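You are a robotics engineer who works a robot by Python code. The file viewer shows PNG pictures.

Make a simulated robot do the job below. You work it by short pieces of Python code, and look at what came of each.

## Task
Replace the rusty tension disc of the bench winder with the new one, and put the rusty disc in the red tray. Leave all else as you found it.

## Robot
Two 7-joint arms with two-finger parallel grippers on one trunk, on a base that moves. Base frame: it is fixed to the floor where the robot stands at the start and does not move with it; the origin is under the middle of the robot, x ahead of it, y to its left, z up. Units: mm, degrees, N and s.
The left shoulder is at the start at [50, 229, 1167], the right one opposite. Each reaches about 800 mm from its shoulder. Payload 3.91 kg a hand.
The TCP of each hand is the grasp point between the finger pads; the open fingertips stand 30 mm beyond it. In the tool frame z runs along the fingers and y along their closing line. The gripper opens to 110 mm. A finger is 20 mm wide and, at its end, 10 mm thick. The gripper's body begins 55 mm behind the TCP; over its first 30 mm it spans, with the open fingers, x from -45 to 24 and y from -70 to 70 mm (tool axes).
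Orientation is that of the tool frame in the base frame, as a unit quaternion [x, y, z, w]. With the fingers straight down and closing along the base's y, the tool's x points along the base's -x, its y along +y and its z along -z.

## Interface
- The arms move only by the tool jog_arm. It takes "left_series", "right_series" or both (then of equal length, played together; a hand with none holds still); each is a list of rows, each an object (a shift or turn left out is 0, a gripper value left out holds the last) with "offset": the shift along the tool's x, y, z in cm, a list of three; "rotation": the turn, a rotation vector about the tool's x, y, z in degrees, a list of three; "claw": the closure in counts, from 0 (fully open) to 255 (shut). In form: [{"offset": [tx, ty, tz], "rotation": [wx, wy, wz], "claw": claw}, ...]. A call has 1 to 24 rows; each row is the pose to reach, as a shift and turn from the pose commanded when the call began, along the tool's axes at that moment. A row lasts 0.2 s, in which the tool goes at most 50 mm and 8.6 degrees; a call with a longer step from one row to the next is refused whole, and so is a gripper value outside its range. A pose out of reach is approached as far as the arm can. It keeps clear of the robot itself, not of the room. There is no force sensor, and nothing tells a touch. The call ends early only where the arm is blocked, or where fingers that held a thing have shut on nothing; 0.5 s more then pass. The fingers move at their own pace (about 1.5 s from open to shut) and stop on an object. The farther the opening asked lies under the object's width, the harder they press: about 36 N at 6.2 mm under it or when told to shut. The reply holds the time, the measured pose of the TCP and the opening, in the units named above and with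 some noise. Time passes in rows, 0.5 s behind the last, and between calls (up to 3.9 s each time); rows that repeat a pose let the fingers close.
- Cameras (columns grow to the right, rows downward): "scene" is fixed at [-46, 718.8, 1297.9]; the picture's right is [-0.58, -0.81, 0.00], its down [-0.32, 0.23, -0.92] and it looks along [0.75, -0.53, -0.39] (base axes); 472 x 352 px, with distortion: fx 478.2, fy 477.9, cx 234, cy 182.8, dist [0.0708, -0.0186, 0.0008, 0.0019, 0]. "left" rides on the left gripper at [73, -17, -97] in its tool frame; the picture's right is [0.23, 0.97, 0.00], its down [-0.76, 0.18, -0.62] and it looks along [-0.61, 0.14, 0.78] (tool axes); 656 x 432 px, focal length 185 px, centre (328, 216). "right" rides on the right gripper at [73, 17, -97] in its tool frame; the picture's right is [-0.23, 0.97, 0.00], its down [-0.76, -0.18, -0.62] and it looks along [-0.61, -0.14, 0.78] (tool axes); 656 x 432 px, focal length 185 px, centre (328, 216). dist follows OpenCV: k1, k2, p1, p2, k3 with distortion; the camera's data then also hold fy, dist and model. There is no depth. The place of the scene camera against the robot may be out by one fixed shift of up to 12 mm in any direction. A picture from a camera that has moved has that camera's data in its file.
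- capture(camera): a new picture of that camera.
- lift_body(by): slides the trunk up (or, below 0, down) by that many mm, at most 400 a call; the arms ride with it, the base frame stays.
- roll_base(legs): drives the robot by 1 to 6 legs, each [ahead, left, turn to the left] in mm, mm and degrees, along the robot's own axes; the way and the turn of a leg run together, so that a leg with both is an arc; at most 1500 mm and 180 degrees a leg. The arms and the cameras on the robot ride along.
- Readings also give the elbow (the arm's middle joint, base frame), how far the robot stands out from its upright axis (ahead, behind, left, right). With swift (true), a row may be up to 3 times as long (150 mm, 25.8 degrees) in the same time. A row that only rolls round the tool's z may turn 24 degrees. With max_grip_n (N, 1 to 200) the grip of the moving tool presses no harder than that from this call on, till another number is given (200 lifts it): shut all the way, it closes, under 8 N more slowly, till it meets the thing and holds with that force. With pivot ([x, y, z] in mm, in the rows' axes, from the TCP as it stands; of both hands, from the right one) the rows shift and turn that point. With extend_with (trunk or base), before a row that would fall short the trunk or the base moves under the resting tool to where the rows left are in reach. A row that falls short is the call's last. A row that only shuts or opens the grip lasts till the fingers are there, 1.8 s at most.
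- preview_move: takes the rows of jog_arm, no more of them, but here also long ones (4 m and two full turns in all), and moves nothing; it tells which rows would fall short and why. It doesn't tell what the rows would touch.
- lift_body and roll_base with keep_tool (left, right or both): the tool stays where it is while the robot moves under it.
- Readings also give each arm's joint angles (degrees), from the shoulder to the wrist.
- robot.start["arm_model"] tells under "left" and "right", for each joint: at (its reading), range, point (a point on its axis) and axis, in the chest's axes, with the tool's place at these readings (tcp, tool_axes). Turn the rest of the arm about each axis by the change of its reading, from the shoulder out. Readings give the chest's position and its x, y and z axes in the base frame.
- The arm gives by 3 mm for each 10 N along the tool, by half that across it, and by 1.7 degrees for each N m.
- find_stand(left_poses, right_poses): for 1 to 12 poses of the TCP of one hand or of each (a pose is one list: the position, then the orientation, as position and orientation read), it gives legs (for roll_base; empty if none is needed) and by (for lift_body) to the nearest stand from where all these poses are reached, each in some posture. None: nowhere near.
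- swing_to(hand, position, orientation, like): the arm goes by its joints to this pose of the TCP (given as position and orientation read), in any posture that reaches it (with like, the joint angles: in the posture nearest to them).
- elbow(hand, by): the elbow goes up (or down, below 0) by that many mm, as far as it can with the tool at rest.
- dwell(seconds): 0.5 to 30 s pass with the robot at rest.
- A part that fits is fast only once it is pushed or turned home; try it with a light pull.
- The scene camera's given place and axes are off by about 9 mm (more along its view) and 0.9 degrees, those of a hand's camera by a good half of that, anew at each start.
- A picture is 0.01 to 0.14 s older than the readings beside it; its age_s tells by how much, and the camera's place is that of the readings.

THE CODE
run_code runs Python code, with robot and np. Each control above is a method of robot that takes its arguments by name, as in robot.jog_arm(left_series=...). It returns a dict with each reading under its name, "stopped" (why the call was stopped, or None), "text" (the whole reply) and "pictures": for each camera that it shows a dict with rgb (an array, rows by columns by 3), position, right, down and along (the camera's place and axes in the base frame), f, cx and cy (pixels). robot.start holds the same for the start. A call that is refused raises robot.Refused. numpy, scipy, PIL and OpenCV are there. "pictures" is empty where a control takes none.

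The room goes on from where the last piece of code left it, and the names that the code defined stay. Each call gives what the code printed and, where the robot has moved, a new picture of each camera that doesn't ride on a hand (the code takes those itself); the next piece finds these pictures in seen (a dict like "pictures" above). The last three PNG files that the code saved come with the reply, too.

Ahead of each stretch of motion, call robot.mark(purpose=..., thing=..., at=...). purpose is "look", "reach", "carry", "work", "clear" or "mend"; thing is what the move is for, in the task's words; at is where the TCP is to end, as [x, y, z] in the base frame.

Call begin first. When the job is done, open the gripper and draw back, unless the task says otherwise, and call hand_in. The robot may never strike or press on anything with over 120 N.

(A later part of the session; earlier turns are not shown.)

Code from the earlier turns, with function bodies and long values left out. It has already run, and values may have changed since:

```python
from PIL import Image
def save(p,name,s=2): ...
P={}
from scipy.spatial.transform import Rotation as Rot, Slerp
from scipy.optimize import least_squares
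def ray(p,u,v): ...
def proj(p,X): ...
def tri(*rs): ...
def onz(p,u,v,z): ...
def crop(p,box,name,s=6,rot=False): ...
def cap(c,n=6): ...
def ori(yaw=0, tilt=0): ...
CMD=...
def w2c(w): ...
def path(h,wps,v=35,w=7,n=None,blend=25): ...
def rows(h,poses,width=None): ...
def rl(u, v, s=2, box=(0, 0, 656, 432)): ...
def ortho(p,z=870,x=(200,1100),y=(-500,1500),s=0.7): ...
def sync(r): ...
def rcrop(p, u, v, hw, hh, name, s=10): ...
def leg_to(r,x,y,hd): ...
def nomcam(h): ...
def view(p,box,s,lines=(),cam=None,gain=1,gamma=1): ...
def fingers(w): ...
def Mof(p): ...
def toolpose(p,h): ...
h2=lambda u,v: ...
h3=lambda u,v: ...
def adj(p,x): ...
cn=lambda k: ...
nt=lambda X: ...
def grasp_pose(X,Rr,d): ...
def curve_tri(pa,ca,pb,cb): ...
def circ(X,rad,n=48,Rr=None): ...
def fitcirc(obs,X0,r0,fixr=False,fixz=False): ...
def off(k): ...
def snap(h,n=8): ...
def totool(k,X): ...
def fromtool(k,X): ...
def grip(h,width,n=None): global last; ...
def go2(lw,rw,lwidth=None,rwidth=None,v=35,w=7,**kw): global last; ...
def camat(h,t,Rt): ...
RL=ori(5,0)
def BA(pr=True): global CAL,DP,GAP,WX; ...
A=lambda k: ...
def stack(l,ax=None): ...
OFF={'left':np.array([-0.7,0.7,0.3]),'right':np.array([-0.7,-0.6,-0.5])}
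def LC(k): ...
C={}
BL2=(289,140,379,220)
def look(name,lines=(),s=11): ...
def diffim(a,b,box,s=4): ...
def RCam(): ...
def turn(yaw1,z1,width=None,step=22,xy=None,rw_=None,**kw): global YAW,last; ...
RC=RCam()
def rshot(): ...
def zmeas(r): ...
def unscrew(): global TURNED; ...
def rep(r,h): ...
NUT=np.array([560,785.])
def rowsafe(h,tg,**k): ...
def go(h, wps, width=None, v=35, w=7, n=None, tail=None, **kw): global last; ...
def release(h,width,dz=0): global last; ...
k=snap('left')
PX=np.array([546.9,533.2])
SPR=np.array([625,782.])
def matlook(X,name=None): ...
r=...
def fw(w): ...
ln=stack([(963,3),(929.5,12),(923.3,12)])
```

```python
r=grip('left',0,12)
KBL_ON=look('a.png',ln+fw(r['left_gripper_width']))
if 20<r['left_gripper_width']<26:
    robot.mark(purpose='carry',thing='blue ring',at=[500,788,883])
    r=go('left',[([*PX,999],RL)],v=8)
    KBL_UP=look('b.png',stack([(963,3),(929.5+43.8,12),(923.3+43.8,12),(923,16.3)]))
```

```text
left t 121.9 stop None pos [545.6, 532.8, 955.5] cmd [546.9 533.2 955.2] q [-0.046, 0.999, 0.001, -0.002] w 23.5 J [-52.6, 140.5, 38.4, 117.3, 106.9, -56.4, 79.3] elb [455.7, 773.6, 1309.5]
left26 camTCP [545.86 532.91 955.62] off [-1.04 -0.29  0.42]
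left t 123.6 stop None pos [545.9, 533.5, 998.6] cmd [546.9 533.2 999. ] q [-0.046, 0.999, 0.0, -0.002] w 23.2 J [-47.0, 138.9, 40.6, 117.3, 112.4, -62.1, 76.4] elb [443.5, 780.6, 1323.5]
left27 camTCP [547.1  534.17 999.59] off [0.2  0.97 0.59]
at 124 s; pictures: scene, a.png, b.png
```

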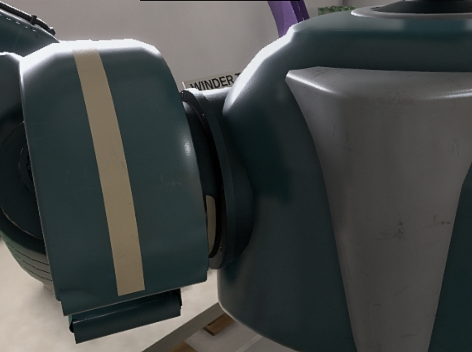

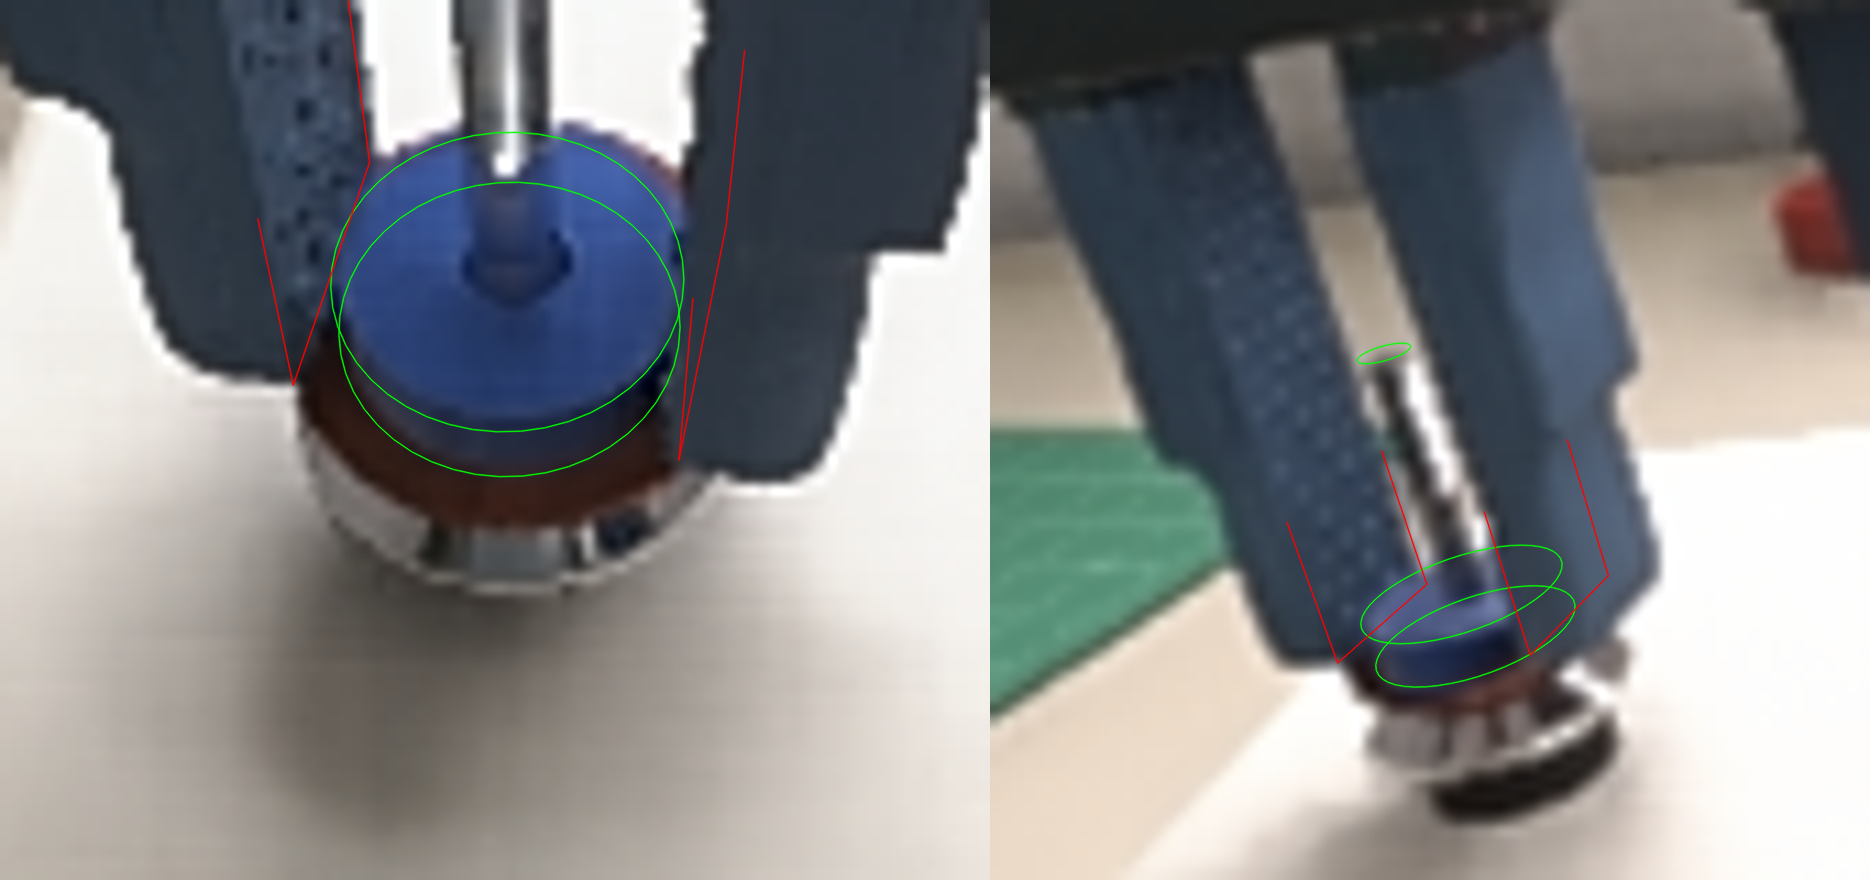

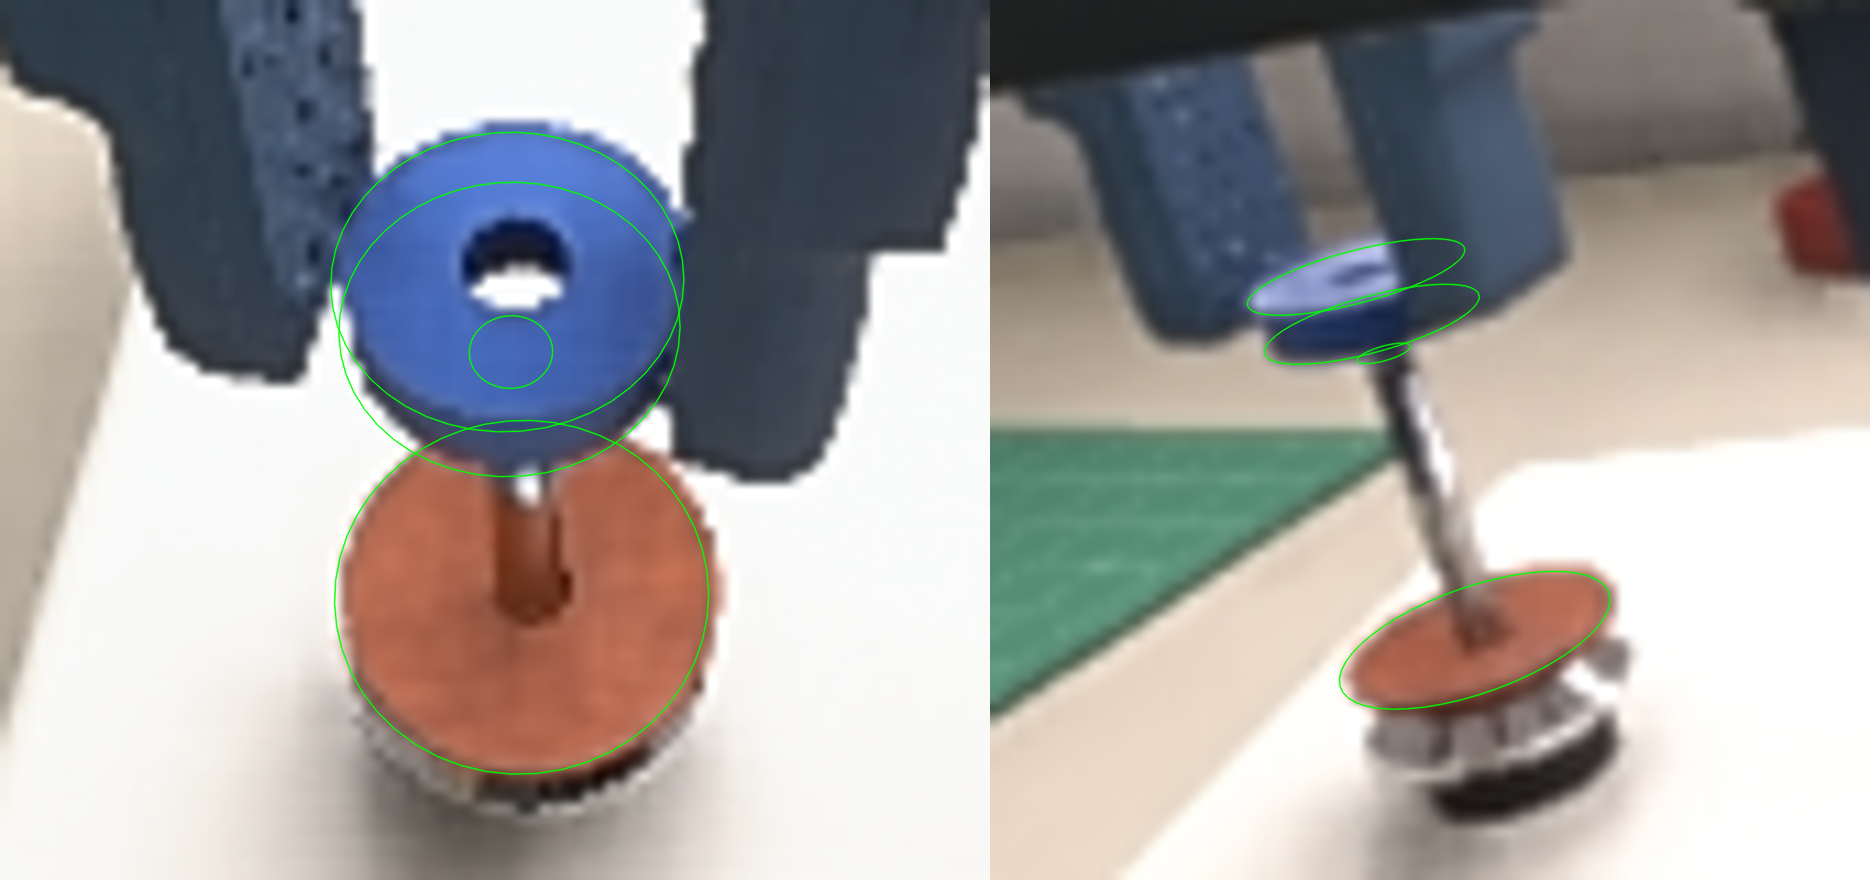

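```python
BLU=np.array([688,776.])
r=go('left',[([*PX,1006],RL),([560,570,1010],RL),([665,735,975],RL),([*BLU,928],RL),([*BLU,896],RL)],tail=([*BLU,886.0],3))
matlook(BLU,'a.png')
L3=A('left3');L5=A('left5');L4=A('left4')
for n,a,b,c in [('far left',(895,546),(620,340),(629,341)),('far right',(1014,580),(708,341),(717,343)),('near right',(1062,661),(711,393),(721,395)),('near left',(905,611),(611,391),(621,393))]:
    print(n,tri(ray(L3,*rl(*a)),ray(L5,*rl(*b)),ray(L4,*rl(*c))))
```

```text
left t 127.1 stop None pos [688.3, 776.8, 887.3] cmd [688. 776. 886.] q [-0.046, 0.999, 0.001, -0.001] w 23.2 J [-62.8, 124.9, 25.8, 76.7, 118.8, -56.0, 23.6] elb [439.4, 839.4, 1238.0]
left28 camTCP [688.78 776.55 888.22] off [0.78 0.55 2.22]
far left (array([937.6, 654.6, 875.5]), [1.7, 1.0, 0.8])
far right (array([915.5, 540.3, 871.9]), [1.0, 1.6, 0.7])
near right (array([822.8, 565.6, 873.1]), [1.9, 0.8, 1.9])
near left (array([853.8, 678.5, 868.5]), [0.5, 0.5, 0.9])
at 127 s; pictures: scene, a.png
```

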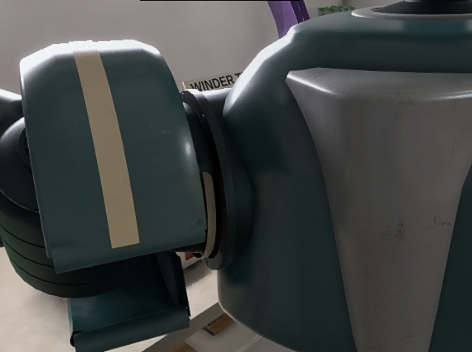

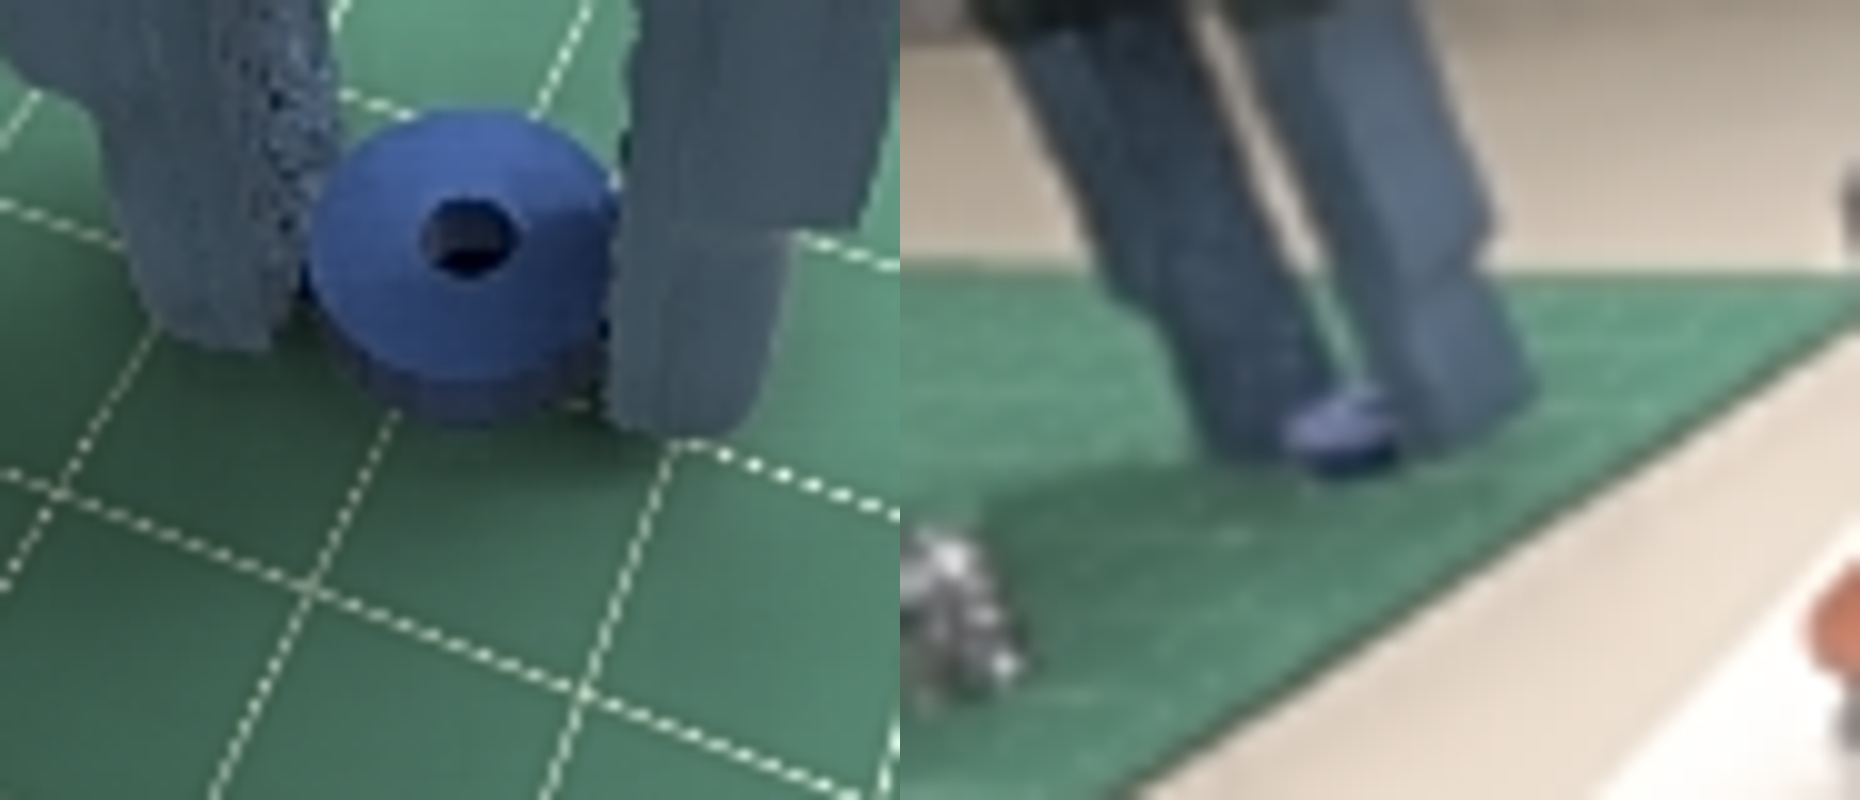

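```python
robot.mark(purpose='clear',thing='blue ring',at=[*BLU,925])
r=release('left',34,0.9)
KBLU=matlook(BLU,'b.png')
RT=ori(-14,23)
pg=grasp_pose([*(PX+[0.5,-0.3]),922.2],RT,4.2);print(pg)
robot.mark(purpose='reach',thing='rusty tension disc',at=pg.tolist())
r=go('left',[([*BLU,925],RL),([630,700,1000],ori(-3,9)),(pg+[8,28,62],RT),(pg+[0,0,52],RT),(pg+[0,0,20],RT)],width=44,tail=(pg,3))
ln=stack([(963,3),(923,16.3),(913.5,16.3)])
ka=look('a.png',ln+fw(r['left_gripper_width']))
```

```text
left t 127.8 stop None pos [686.7, 775.4, 887.2] cmd [688.  776.  886.9] q [-0.046, 0.999, 0.001, -0.001] w 34.3 J [-62.6, 124.9, 25.6, 77.1, 118.6, -55.9, 23.9] elb [440.7, 840.8, 1236.6]
left29 camTCP [687.64 775.96 888.1 ] off [-0.36 -0.04  1.2 ]
[537.6185816  535.33878151 945.94902522]
left t 131.7 stop None pos [537.4, 535.4, 945.5] cmd [537.6 535.3 945.9] q [0.12, 0.972, -0.024, 0.198] w 44.2 J [-51.6, 135.5, 34.8, 134.7, 63.8, -51.9, 94.4] elb [447.4, 797.1, 1296.3]
left30 camTCP [537.43 535.03 946.58] off [-0.18 -0.31  0.63]
at 132 s; pictures: scene, b.png, a.png
```

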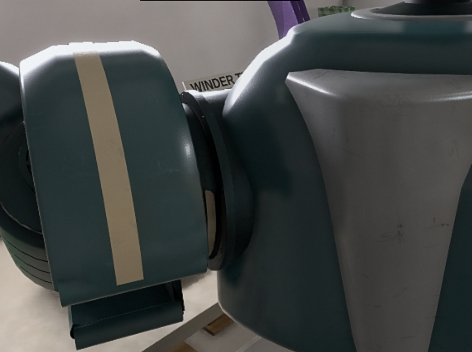

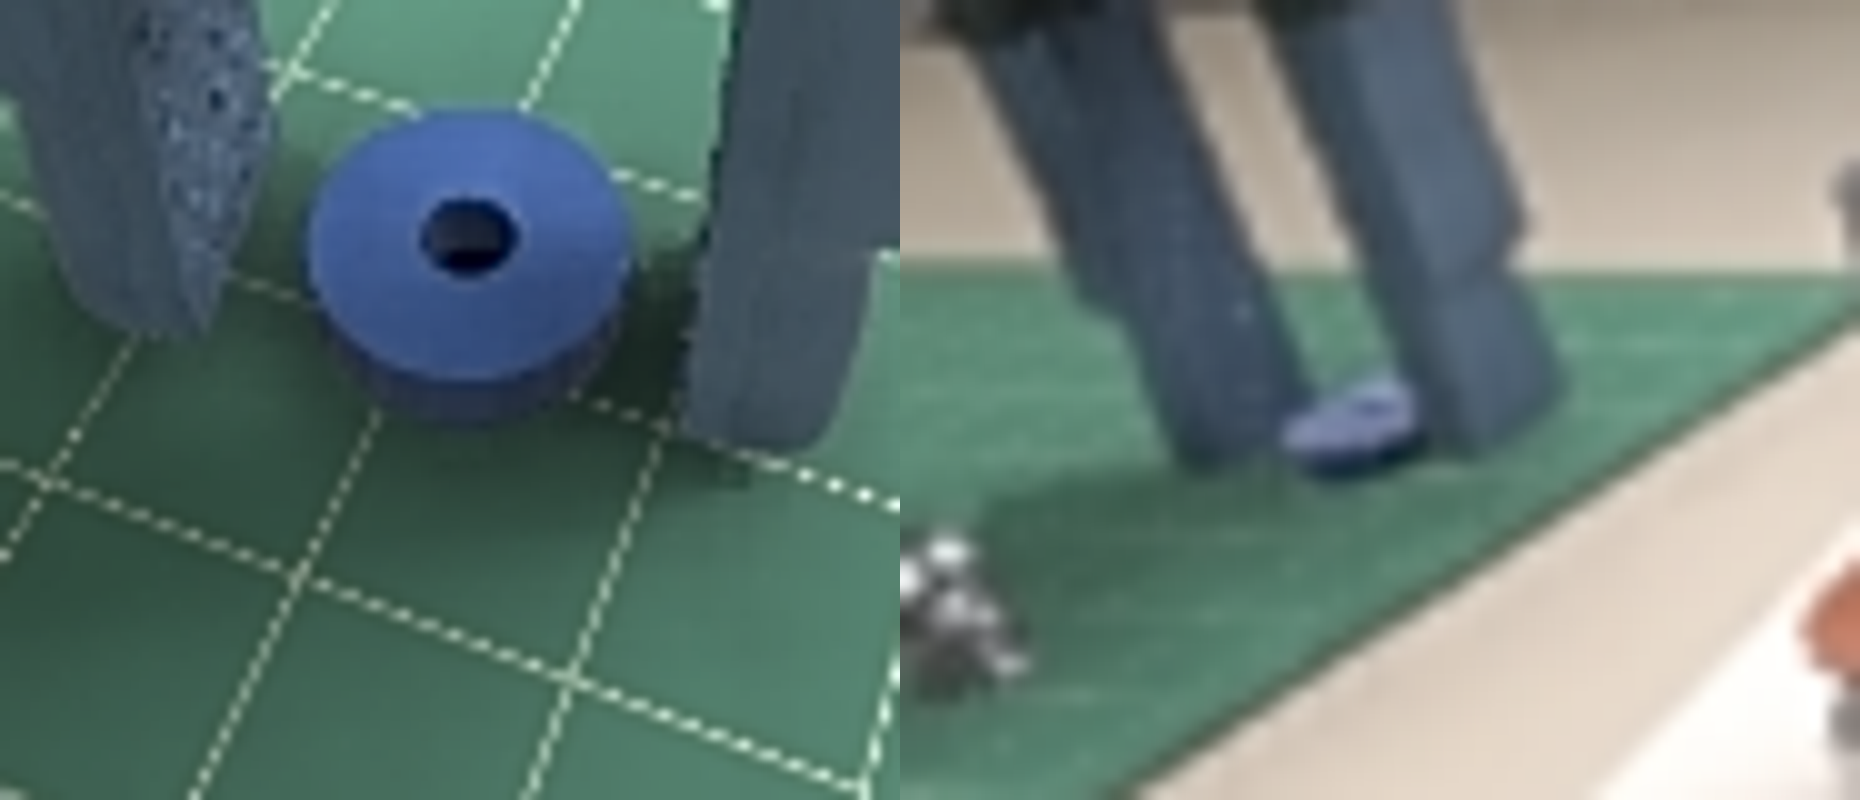

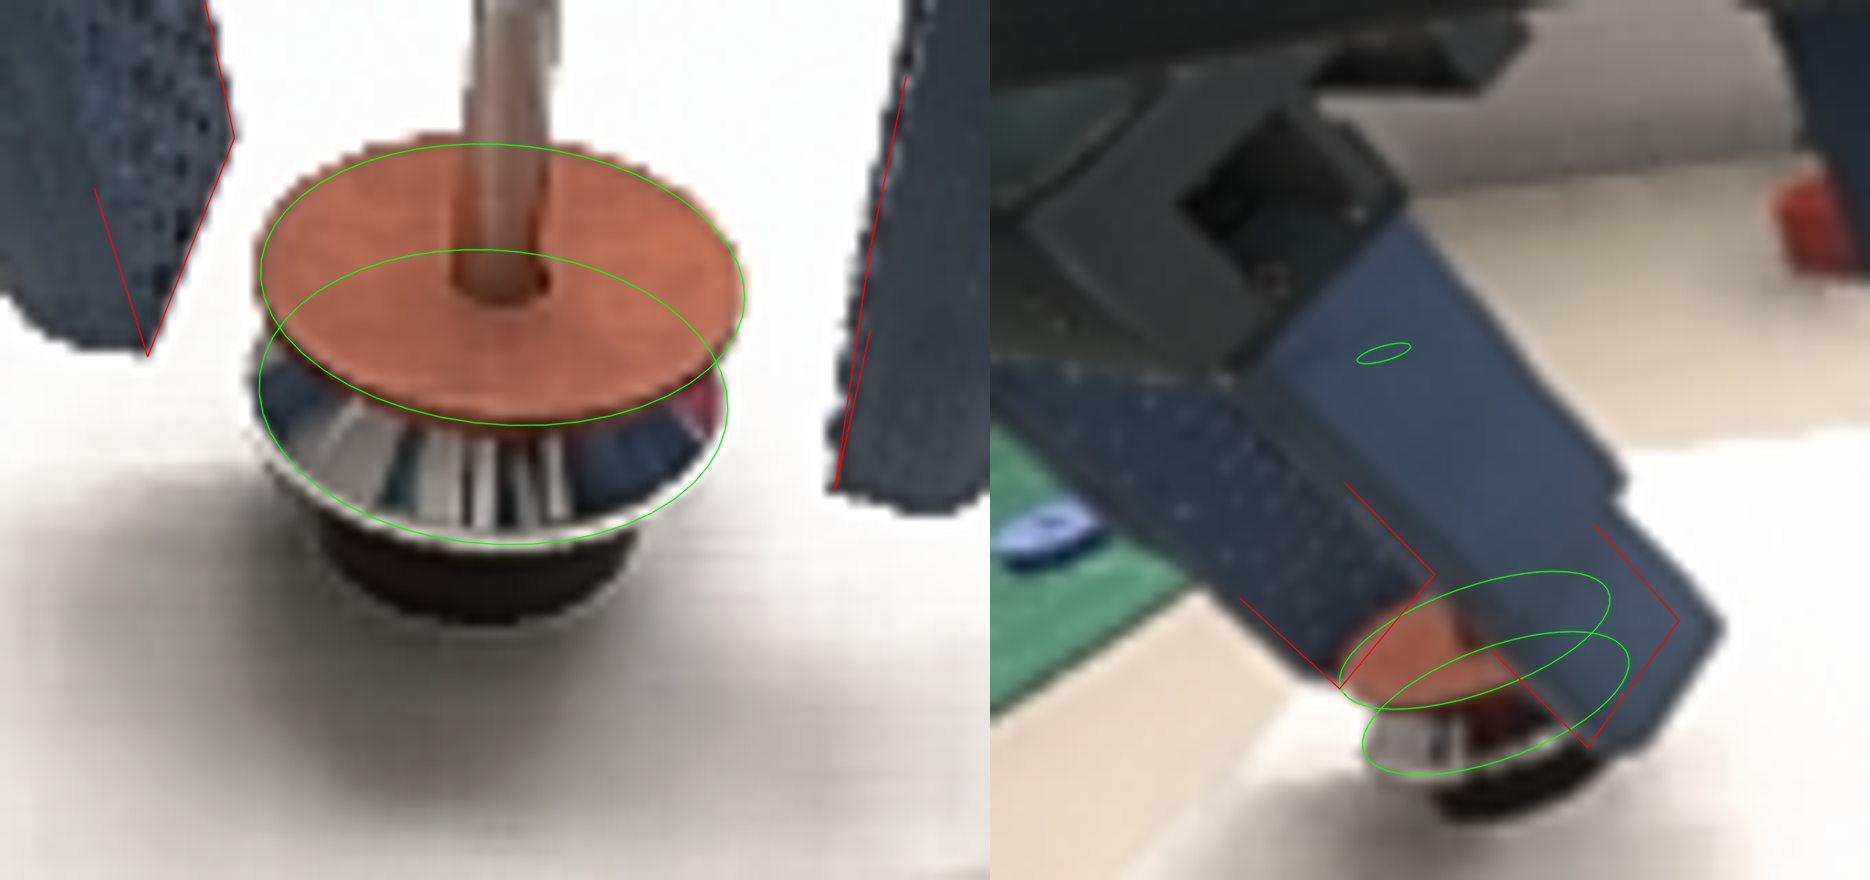

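```python
def grip(h,width,n=None,d=None):
    global last
    kw={} if n is None else dict(max_grip_n=n)
    if d is None: rw=[{'claw':w2c(width)}]
    else:
        p=(CMD[h][0]+d,CMD[h][1]);rw=rows(h,[p])+rows(h,[p],width);CMD[h]=list(p)
    r=last=robot.jog_arm(**{h+'_series':rw},**kw);rep(r,h);return r
r=grip('left',0,14,RT.apply([0,0.7,0]))
look('a.png',ln)
if 29<r['left_gripper_width']<34:
    robot.mark(purpose='carry',thing='rusty tension disc',at=[866,614,888])
    r=go('left',[(CMD['left'][0]+[0,0,52],RT)],v=8)
    look('b.png',stack([(963,3),(975,16.3),(913.5,16.3)]))
```

```text
left t 132.7 stop None pos [536.5, 536.0, 945.2] cmd [537.8 536.  945.9] q [0.12, 0.972, -0.024, 0.198] w 32.2 J [-51.5, 135.4, 34.7, 134.8, 63.7, -51.9, 94.3] elb [445.8, 794.8, 1295.4]
left31 camTCP [537.52 536.68 946.3 ] off [-0.27  0.67  0.35]
left t 134.7 stop None pos [536.8, 536.4, 997.1] cmd [537.8 536.  997.9] q [0.12, 0.972, -0.024, 0.198] w 32.3 J [-41.6, 133.7, 36.3, 135.8, 76.9, -53.9, 85.8] elb [421.9, 809.5, 1323.3]
left32 camTCP [537.52 535.75 997.7 ] off [-0.26 -0.27 -0.25]
at 135 s; pictures: scene, a.png, b.png
```

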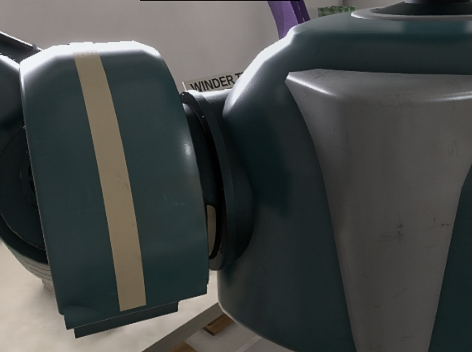

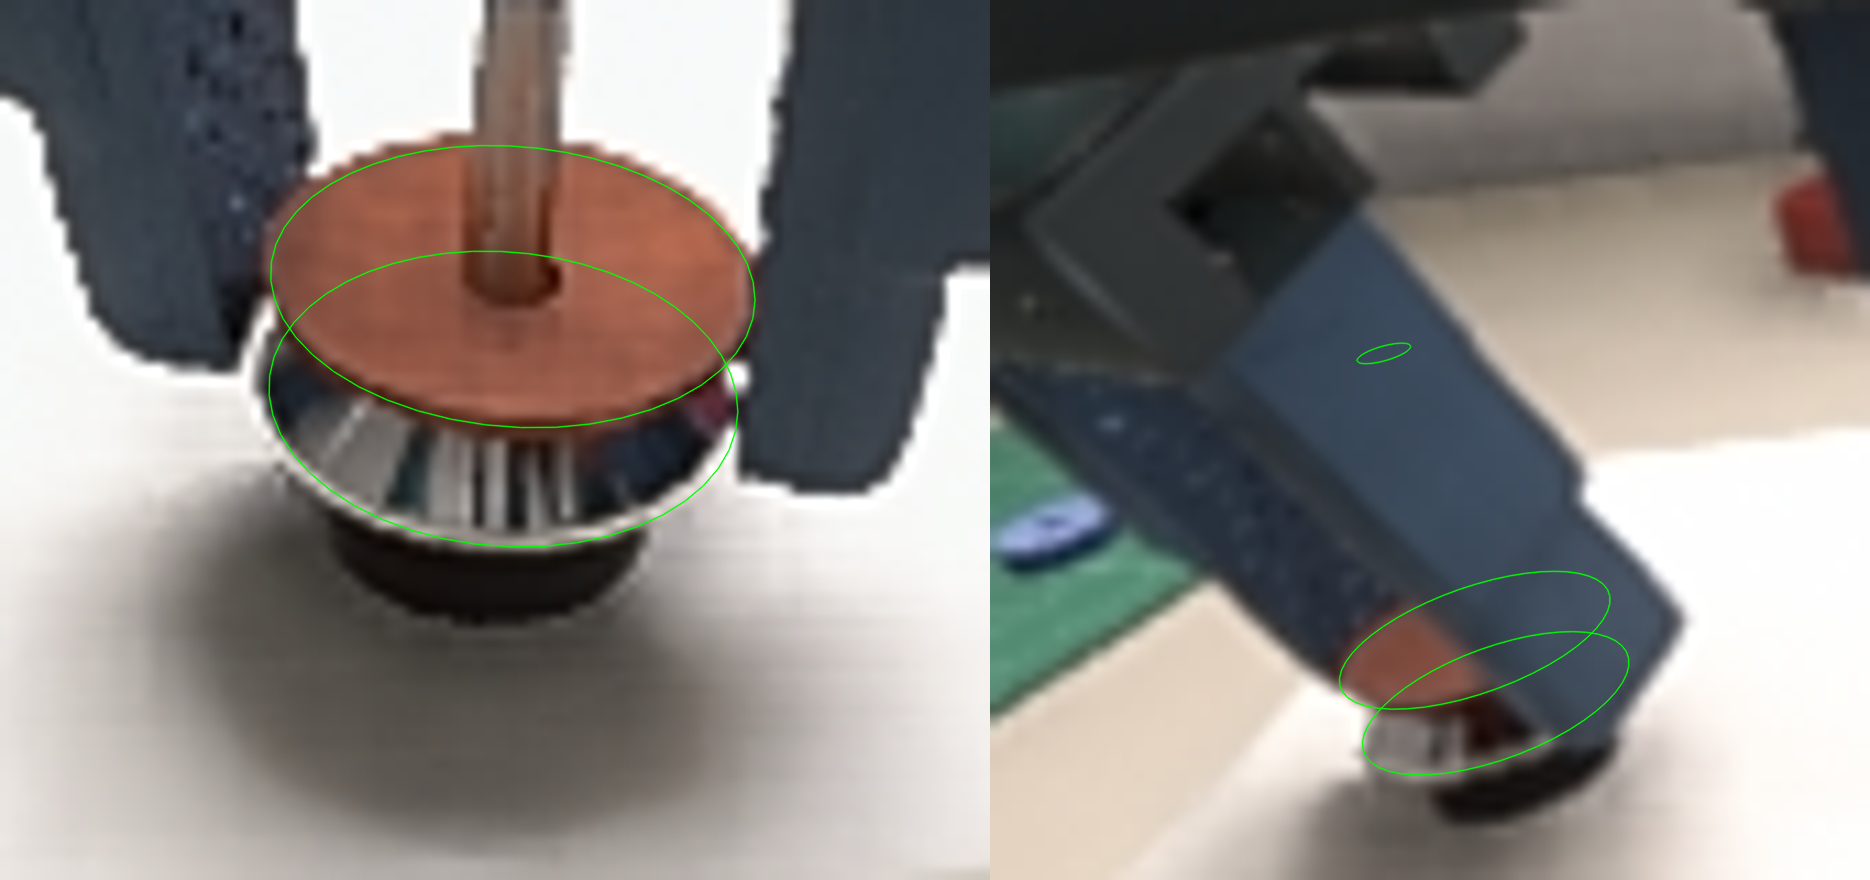

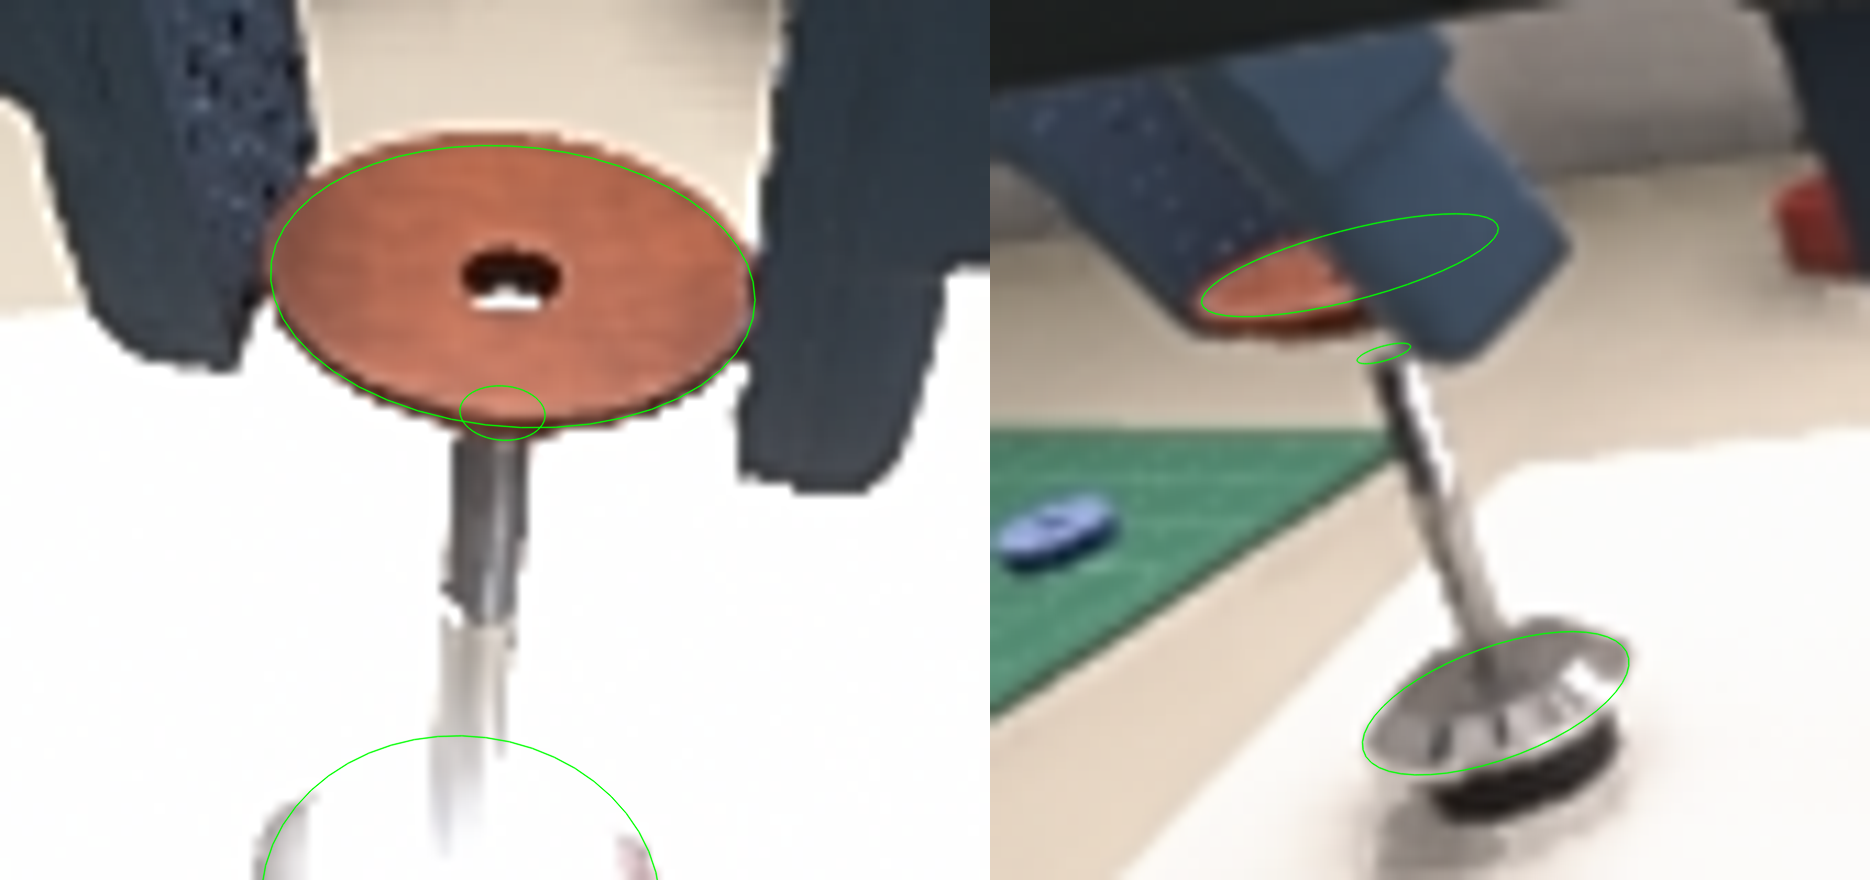

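```python
TR=np.array([864,614.])
r=go('left',[([590,600,1008],RT),([800,620,965],RT),([*TR,915],RT)])
k=snap('left');C[k]=LC(k)
cs=np.array([[937.6,654.6,872],[915.5,540.3,872],[822.8,565.6,872],[853.8,678.5,872],[937.6,654.6,872]])
Image.fromarray(view(C[k],(200,70,460,270),6,[(cs,(0,255,0)),(circ([*(TR+[9.3,-1.8]),856],16.3),(0,255,255))])).save('a.png')
```

```text
Traceback (most recent call last):
  File "code48", line 3, in <module>
    r=go('left',[([590,600,1008],RT),([800,620,965],RT),([*TR,915],RT)])
  File "code39", line 15, in go
    if not t.startswith('every'): raise Exception(t)
                                  ^^^^^^^^^^^^^^^^^^
Exception: left hand would fall short: row 11, 12, 13, 14 (row 11: joint 1, 2 at its end (1 is at the shoulder); short by 4.0 mm and 0.0 degrees; another posture of the arm reaches the last pose; with extend_with the robot looks for a place from which the rows are in reach)
at 135 s; pictures: scene
```

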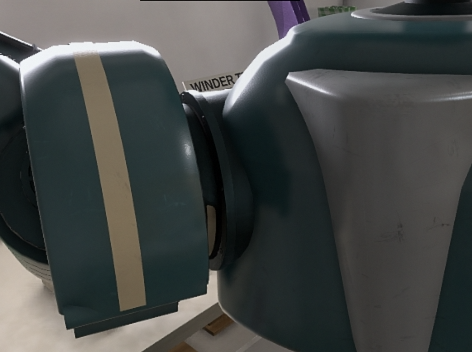

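```python
for yaw,tl in [(-14,30),(-14,36),(-14,42),(-30,30),(-30,36),(-45,36),(-30,42)]:
    Rr=ori(yaw,tl);p=grasp_pose([868,622,864],Rr,4.2)
    print(yaw,tl,robot.preview_move(left_series=rows('left',path('left',[([590,600,1008],RT),([790,630,965],Rr),(p+[0,0,30],Rr),(p,Rr)])))['text'])
AM=robot.start['arm_model']
def fk(h,J):
    m=AM[h];pts=np.array(m['point']+[m['tcp']],float);ax=np.array(m['axis'],float);T=np.array(m['tool_axes'],float)
    for i in range(7):
        Rr=Rot.from_rotvec(ax[i]/np.linalg.norm(ax[i])*np.radians(J[i]-m['at'][i]))
        pts[i+1:]=pts[i]+Rr.apply(pts[i+1:]-pts[i]);ax[i:]=Rr.apply(ax[i:]);T=Rr.apply(T)
    return pts,Rot.from_matrix(T.T)
def ik(h,p,Rr,J0,ch=(106.5,433,1167),hd=-14.5):
    B=Rot.from_euler('z',hd,degrees=True);pl=B.inv().apply(np.array(p)-ch);Rl=B.inv()*Rr;rg=np.array(AM[h]['range'])
    def res(J):
        pts,T=fk(h,J);return np.r_[pts[-1]-pl,(T*Rl.inv()).as_rotvec(degrees=True)*5,(J-J0)*0.005]
    s=least_squares(res,np.clip(J0,rg[:,0]+1.1,rg[:,1]-1.1),bounds=(rg[:,0]+1,rg[:,1]-1));return s.x.round(0),round(float(np.linalg.norm(s.fun[:6])),1)
J=np.array(last['left_joint angles'])
print(ik('left',*CMD['left'],J))
for dz in (0,-100,-180):
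    for yaw,tl in [(-14,23),(-14,30),(-30,30),(-30,36)]:
        Rr=ori(yaw,tl);print(dz,yaw,tl,ik('left',grasp_pose([868,622,864],Rr,4.2),Rr,J,(106.5,433,1167+dz)))
for hd in (-20,-24,-28):
    print(hd,ik('left',grasp_pose([872,615,864],RT,4.2),RT,J,hd=hd),ik('left',[*PX,986],ori(95,0),J+[0,0,0,0,40,0,80],hd=hd))
```

```text
-14 30 left hand would fall short: row 12, 13, 14, 15 (row 12: joint 1, 2 at its end (1 is at the shoulder); short by 13.0 mm and 0.0 degrees; another posture of the arm reaches the last pose; with extend_with the robot looks for a place from which the rows are in reach)
-14 36 left hand would fall short: row 12, 13, 14, 15 (row 12: joint 1, 2 at its end (1 is at the shoulder); short by 4.0 mm and 0.0 degrees; another posture of the arm reaches the last pose; with extend_with the robot looks for a place from which the rows are in reach)
-14 42 left hand would fall short: row 13, 14, 15 (row 13: joint 1, 2 at its end (1 is at the shoulder); short by 24.0 mm and 0.0 degrees; another posture of the arm reaches the last pose; with extend_with the robot looks for a place from which the rows are in reach)
-30 30 left hand would fall short: row 12, 13, 14, 15 (row 12: joint 1, 2 at its end (1 is at the shoulder); short by 15.0 mm and 0.0 degrees; another posture of the arm reaches the last pose; with extend_with the robot looks for a place from which the rows are in reach)
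-30 36 left hand would fall short: row 12, 13, 14, 15 (row 12: joint 1, 2, 5 at its end (1 is at the shoulder); short by 9.0 mm and 0.0 degrees; another posture of the arm reaches the last pose; with extend_with the robot looks for a place from which the rows are in reach)
-45 36 left hand would fall short: row 12, 13, 14, 15 (row 12: joint 1, 5 at its end (1 is at the shoulder); short by 32.0 mm and 0.0 degrees; another posture of the arm reaches the last pose; with extend_with the robot looks for a place from which the rows are in reach)
-30 42 left hand would fall short: row 12, 13, 14, 15 (row 12: joint 1, 5 at its end (1 is at the shoulder); short by 11.0 mm and 0.0 degrees; another posture of the arm reaches the last pose; with extend_with the robot looks for a place from which the rows are in reach)
(array([-42., 134.,  37., 135.,  77., -54.,  86.]), 0.0)
0 -14 23 (array([-65., 146.,  21.,  71., 130., -26.,  13.]), 64.9)
0 -14 30 (array([-65., 146.,  20.,  73., 124., -18.,  19.]), 54.2)
0 -30 30 (array([-65., 146.,  16.,  71., 158., -19., -27.]), 56.2)
0 -30 36 (array([-65., 146.,  15.,  73., 163., -12., -31.]), 51.0)
-100 -14 23 (array([-65., 146.,  33.,  60., 128., -44.,  10.]), 23.2)
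-100 -14 30 (array([-65., 146.,  31.,  62., 126., -36.,  12.]), 7.1)
-100 -30 30 (array([-65., 146.,  27.,  58., 149., -37., -22.]), 9.8)
-100 -30 36 (array([-65., 145.,  25.,  60., 155., -29., -27.]), 0.0)
-180 -14 23 (array([-65., 146.,  47.,  50., 121., -59.,   8.]), 8.8)
-180 -14 30 (array([-65., 142.,  50.,  57., 113., -53.,  13.]), 0.0)
-180 -30 30 (array([-65., 143.,  46.,  51., 130., -53., -14.]), 0.0)
-180 -30 36 (array([-65., 137.,  50.,  59., 123., -46., -11.]), 0.0)
-20 (array([-65., 146.,  13.,  68., 142., -25.,   6.]), 39.9) (array([-40., 135.,  30., 122., 111., -58., 168.]), 0.0)
-24 (array([-65., 146.,   6.,  66., 156., -24.,  -3.]), 21.5) (array([-35., 130.,  25., 126., 109., -59., 170.]), 0.0)
-28 (array([-65., 143.,   1.,  65., 163., -25.,  -9.]), 6.4) (array([-27., 126.,  17., 129., 107., -59., 171.]), 0.0)
at 135 s; pictures: scene
```

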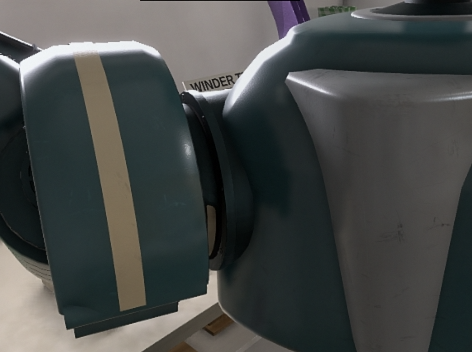

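```python
ch=(106.5,433,997);JR=np.array(last['right_joint angles'])
RT2=ori(-14,30)
tests=[ik('left',grasp_pose([872,618,864],RT2,4.2),RT2,J,ch),ik('left',grasp_pose([872,618,894],RT2,4.2),RT2,J,ch),ik('left',[*PX,986],ori(95,0),J+[0,0,0,0,40,0,80],ch),ik('left',[*PX,1015],RL,J,ch),ik('left',[*NUT,888],RL,J,ch),ik('right',*CMD['right'],JR,ch),ik('right',[540,527,1000],ori(35,22),JR,ch)]
for t in tests:print(t)
if max(t[1] for t in tests)<1:
    r=go('left',[([590,600,1008],RT),([760,622,960],RT2)])
    r=robot.lift_body(by=-170,keep_tool='both');print(r['text'])
```

```text
(array([-65., 144.,  46.,  56., 117., -50.,  12.]), 0.0)
(array([-65., 143.,  53.,  54., 112., -56.,  12.]), 0.0)
(array([-30., 141.,  46., 107., 132., -82., 156.]), 0.0)
(array([-34., 138.,  57., 104., 129., -91.,  69.]), 0.0)
(array([  5., 112.,  -7., 110., 111., -82.,  35.]), 0.0)
(array([ 105.,   19.,  -70.,  118.,  -94.,   90., -117.]), 0.0)
(array([ 104.,  -14.,  -71.,   74.,  -95.,   92., -141.]), 0.0)
left t 137.1 stop None pos [759.9, 622.1, 961.0] cmd [760. 622. 960.] q [0.116, 0.959, -0.03, 0.255] w 32.3 J [-59.0, 132.7, 34.5, 90.1, 90.9, -35.6, 42.6] elb [457.0, 803.3, 1265.0]
time_s: 140.1
left_position: [760.3, 622.3, 960.9]
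left_orientation: [0.117, 0.959, -0.031, 0.256]
left_gripper_width: 32.3
left_joint angles: [-43.4, 131.7, 43.0, 85.7, 105.8, -57.7, 28.7]
left_elbow: [422.7, 818.4, 1143.8]
right_position: [463.7, 377.6, 1000.9]
right_orientation: [-0.198, 0.941, 0.058, 0.267]
right_gripper_width: 31.3
right_joint angles: [106.4, 18.8, -71.8, 117.8, -93.4, 88.6, -116.7]
right_elbow: [352.2, 46.2, 1085.8]
trunk travel left (down, up): [-218.0, 285.0]
robot x, y, heading: [106.0, 434.4, -14.4]
stands out: [609.0, 295.0, 523.0, 371.0]
chest position: [106.4, 432.5, 998.3]
chest axes: [[0.9681, -0.2508, 0.0001], [0.2508, 0.9681, 0.0], [-0.0001, 0.0, 1.0]]
at 140 s; pictures: scene
```

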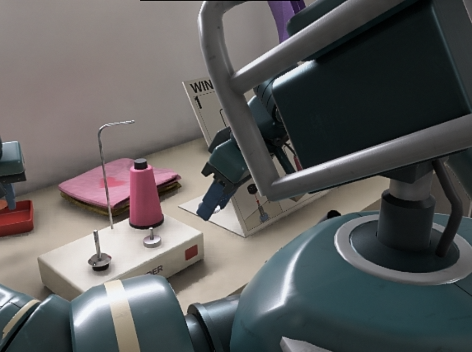

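```python
k0=snap('left');C[k0]=LC(k0)
DT=np.array([876,614,864.5]);pt=grasp_pose(DT,RT2,4.2)
robot.mark(purpose='carry',thing='rusty tension disc',at=pt.tolist())
r=go('left',[(pt+[-25,3,45],RT2),(pt+[0,0,22],RT2)],v=28)
k=snap('left');C[k]=LC(k);BT=(220,110,440,260)
Image.fromarray(np.vstack([view(C[kk],BT,6,[(cs,(0,255,0)),(circ([*DT[:2],856],16.3),(0,255,255))]) for kk in (k0,k)])).save('a.png')
```

```text
left33 camTCP [760.05 622.89 962.63] off [0.05 0.89 2.63]
left t 141.7 stop None pos [862.7, 615.6, 907.5] cmd [863.5 617.1 908.8] q [0.117, 0.959, -0.03, 0.258] w 32.3 J [-65.1, 144.7, 49.8, 53.1, 115.3, -53.9, 11.5] elb [490.0, 742.1, 1096.2]
left34 camTCP [865.01 616.97 909.38] off [ 1.53 -0.15  0.53]
Traceback (most recent call last):
  File "code51", line 7, in <module>
    Image.fromarray(np.vstack([view(C[kk],BT,6,[(cs,(0,255,0)),(circ([*DT[:2],856],16.3),(0,255,255))]) for kk in (k0,k)])).save('a.png')
                                                 ^^
NameError: name 'cs' is not defined
at 142 s; pictures: scene
```

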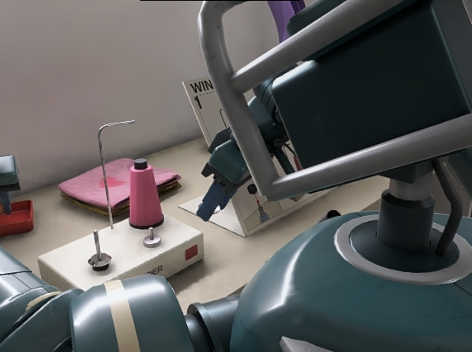

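```python
cs=np.array([[937.6,654.6,872],[915.5,540.3,872],[822.8,565.6,872],[853.8,678.5,872],[937.6,654.6,872]])
Image.fromarray(np.vstack([view(C[kk],BT,6,[(cs,(0,255,0)),(circ([*DT[:2],856],16.3),(0,255,255))]) for kk in (k0,k)])).save('a.png')
```

```text
at 142 s; pictures: a.png
```

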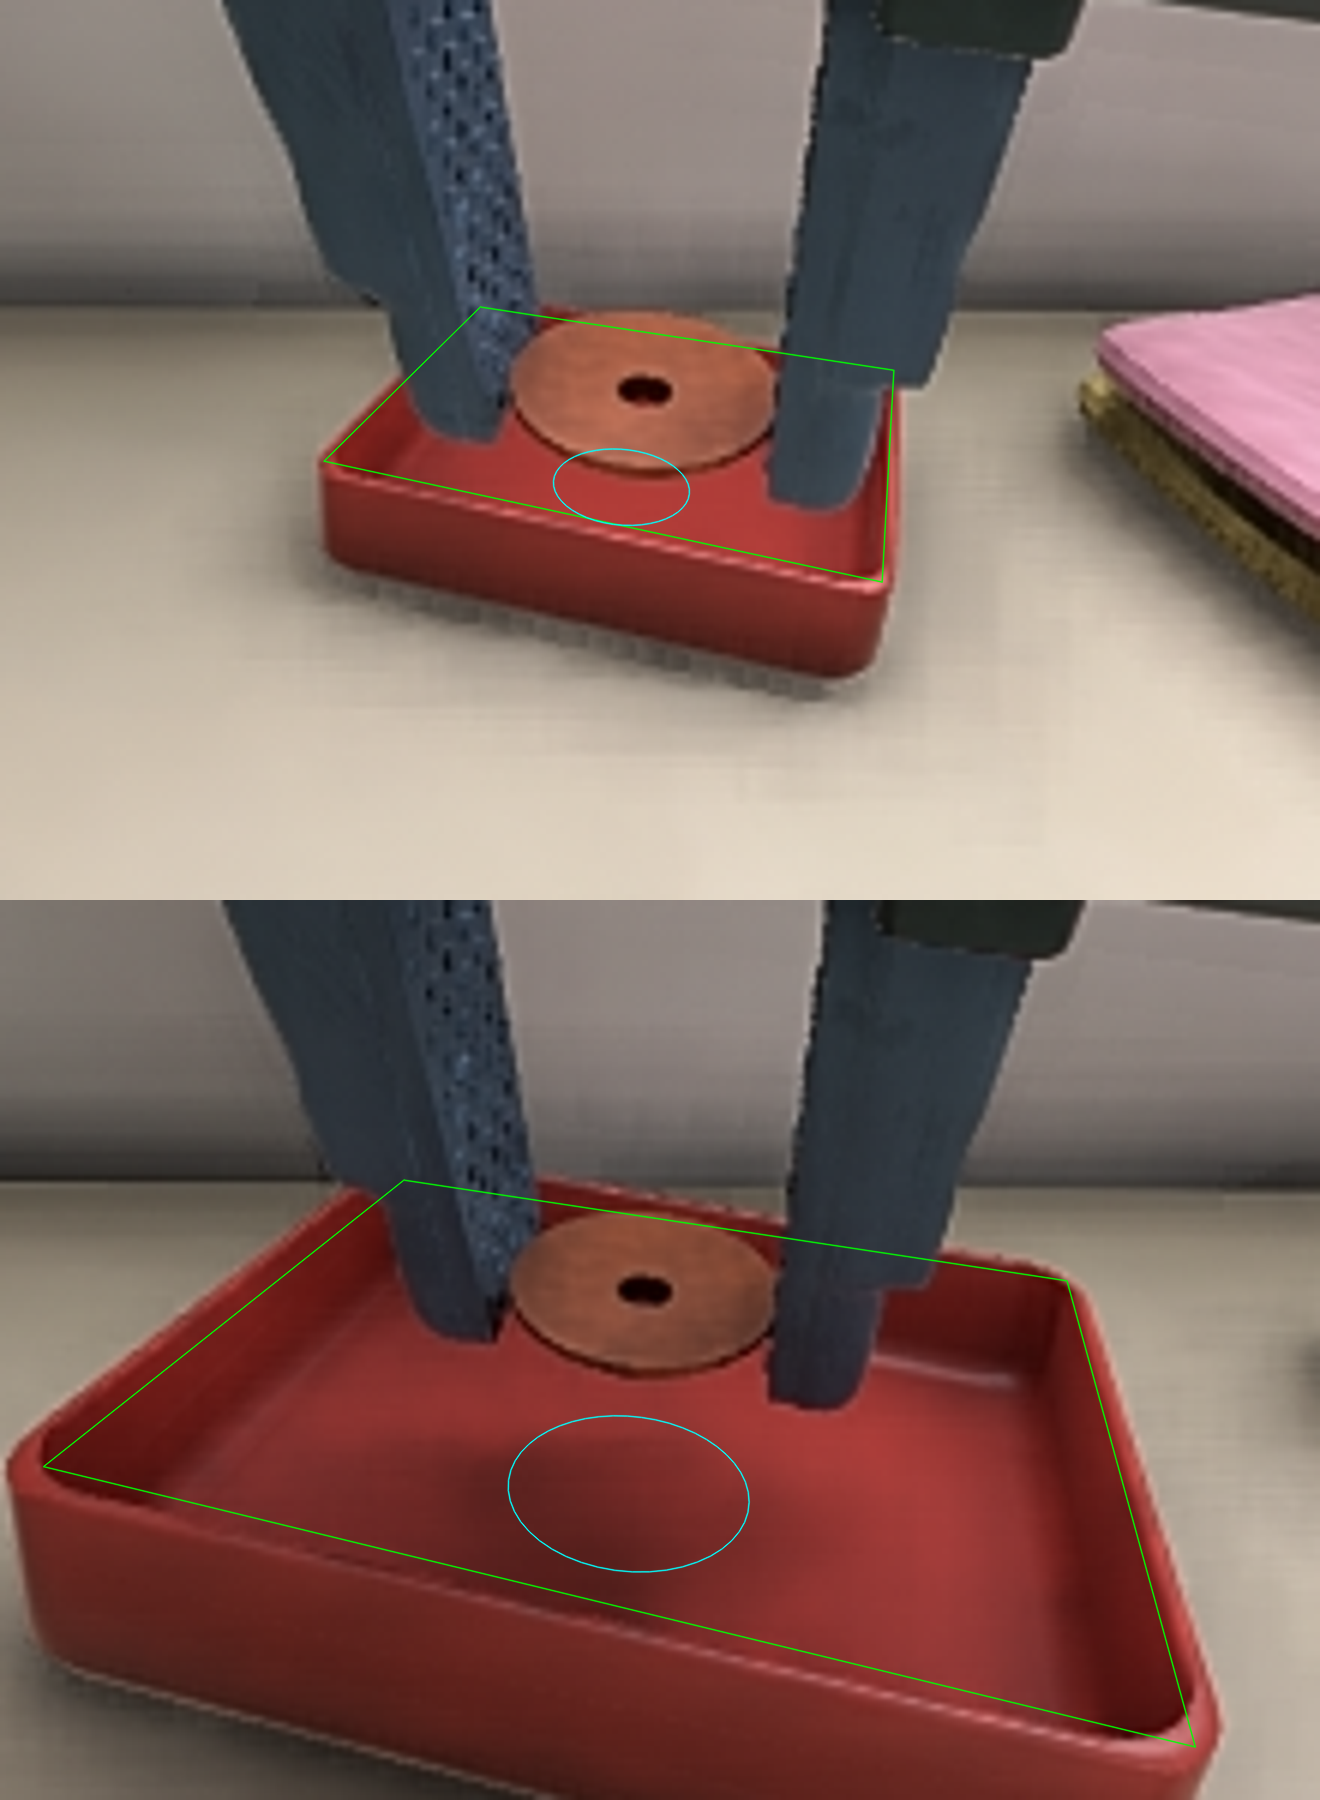

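```python
r=go('left',[(pt+[0,0,-0.5],RT2)],v=8)
robot.mark(purpose='clear',thing='rusty tension disc',at=(pt+[-15,0,45]).tolist())
r=release('left',44)
k=snap('left');Image.fromarray(view(P[k],BT,6)).save('a.png')
robot.mark(purpose='reach',thing='blue ring',at=[*BLU,887])
r=go('left',[(pt+[-12,3,42],RT2),([715,750,935],ori(3,3)),([*BLU,918],RL),([*BLU,898],RL)],width=38,tail=([*BLU,886.9],3))
k=matlook(BLU)
Image.fromarray(np.hstack([view(P[KBLU],BL2,10),view(P[k],BL2,10)])).save('b.png')
```

```text
left t 142.9 stop None pos [863.7, 617.2, 885.4] cmd [863.5 617.1 886.3] q [0.117, 0.958, -0.03, 0.258] w 32.3 J [-66.8, 144.2, 49.2, 54.3, 114.5, -51.3, 12.3] elb [490.4, 740.9, 1086.7]
left t 143.4 stop None pos [863.8, 617.3, 885.3] cmd [863.5 617.1 886.3] q [0.117, 0.959, -0.03, 0.258] w 44.2 J [-66.8, 144.2, 49.2, 54.2, 114.6, -51.3, 12.3] elb [489.4, 743.0, 1089.0]
left35 camTCP [864.14 617.83 888.23] off [0.66 0.71 1.89]
left t 146.5 stop None pos [687.6, 779.4, 886.9] cmd [688.  776.  886.9] q [-0.045, 0.999, 0.0, 0.0] w 37.0 J [-44.0, 120.3, 35.1, 77.1, 114.0, -83.0, 24.9] elb [403.8, 862.5, 1107.1]
left36 camTCP [688.45 778.53 887.15] off [0.45 2.53 0.25]
at 147 s; pictures: scene, a.png, b.png
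```

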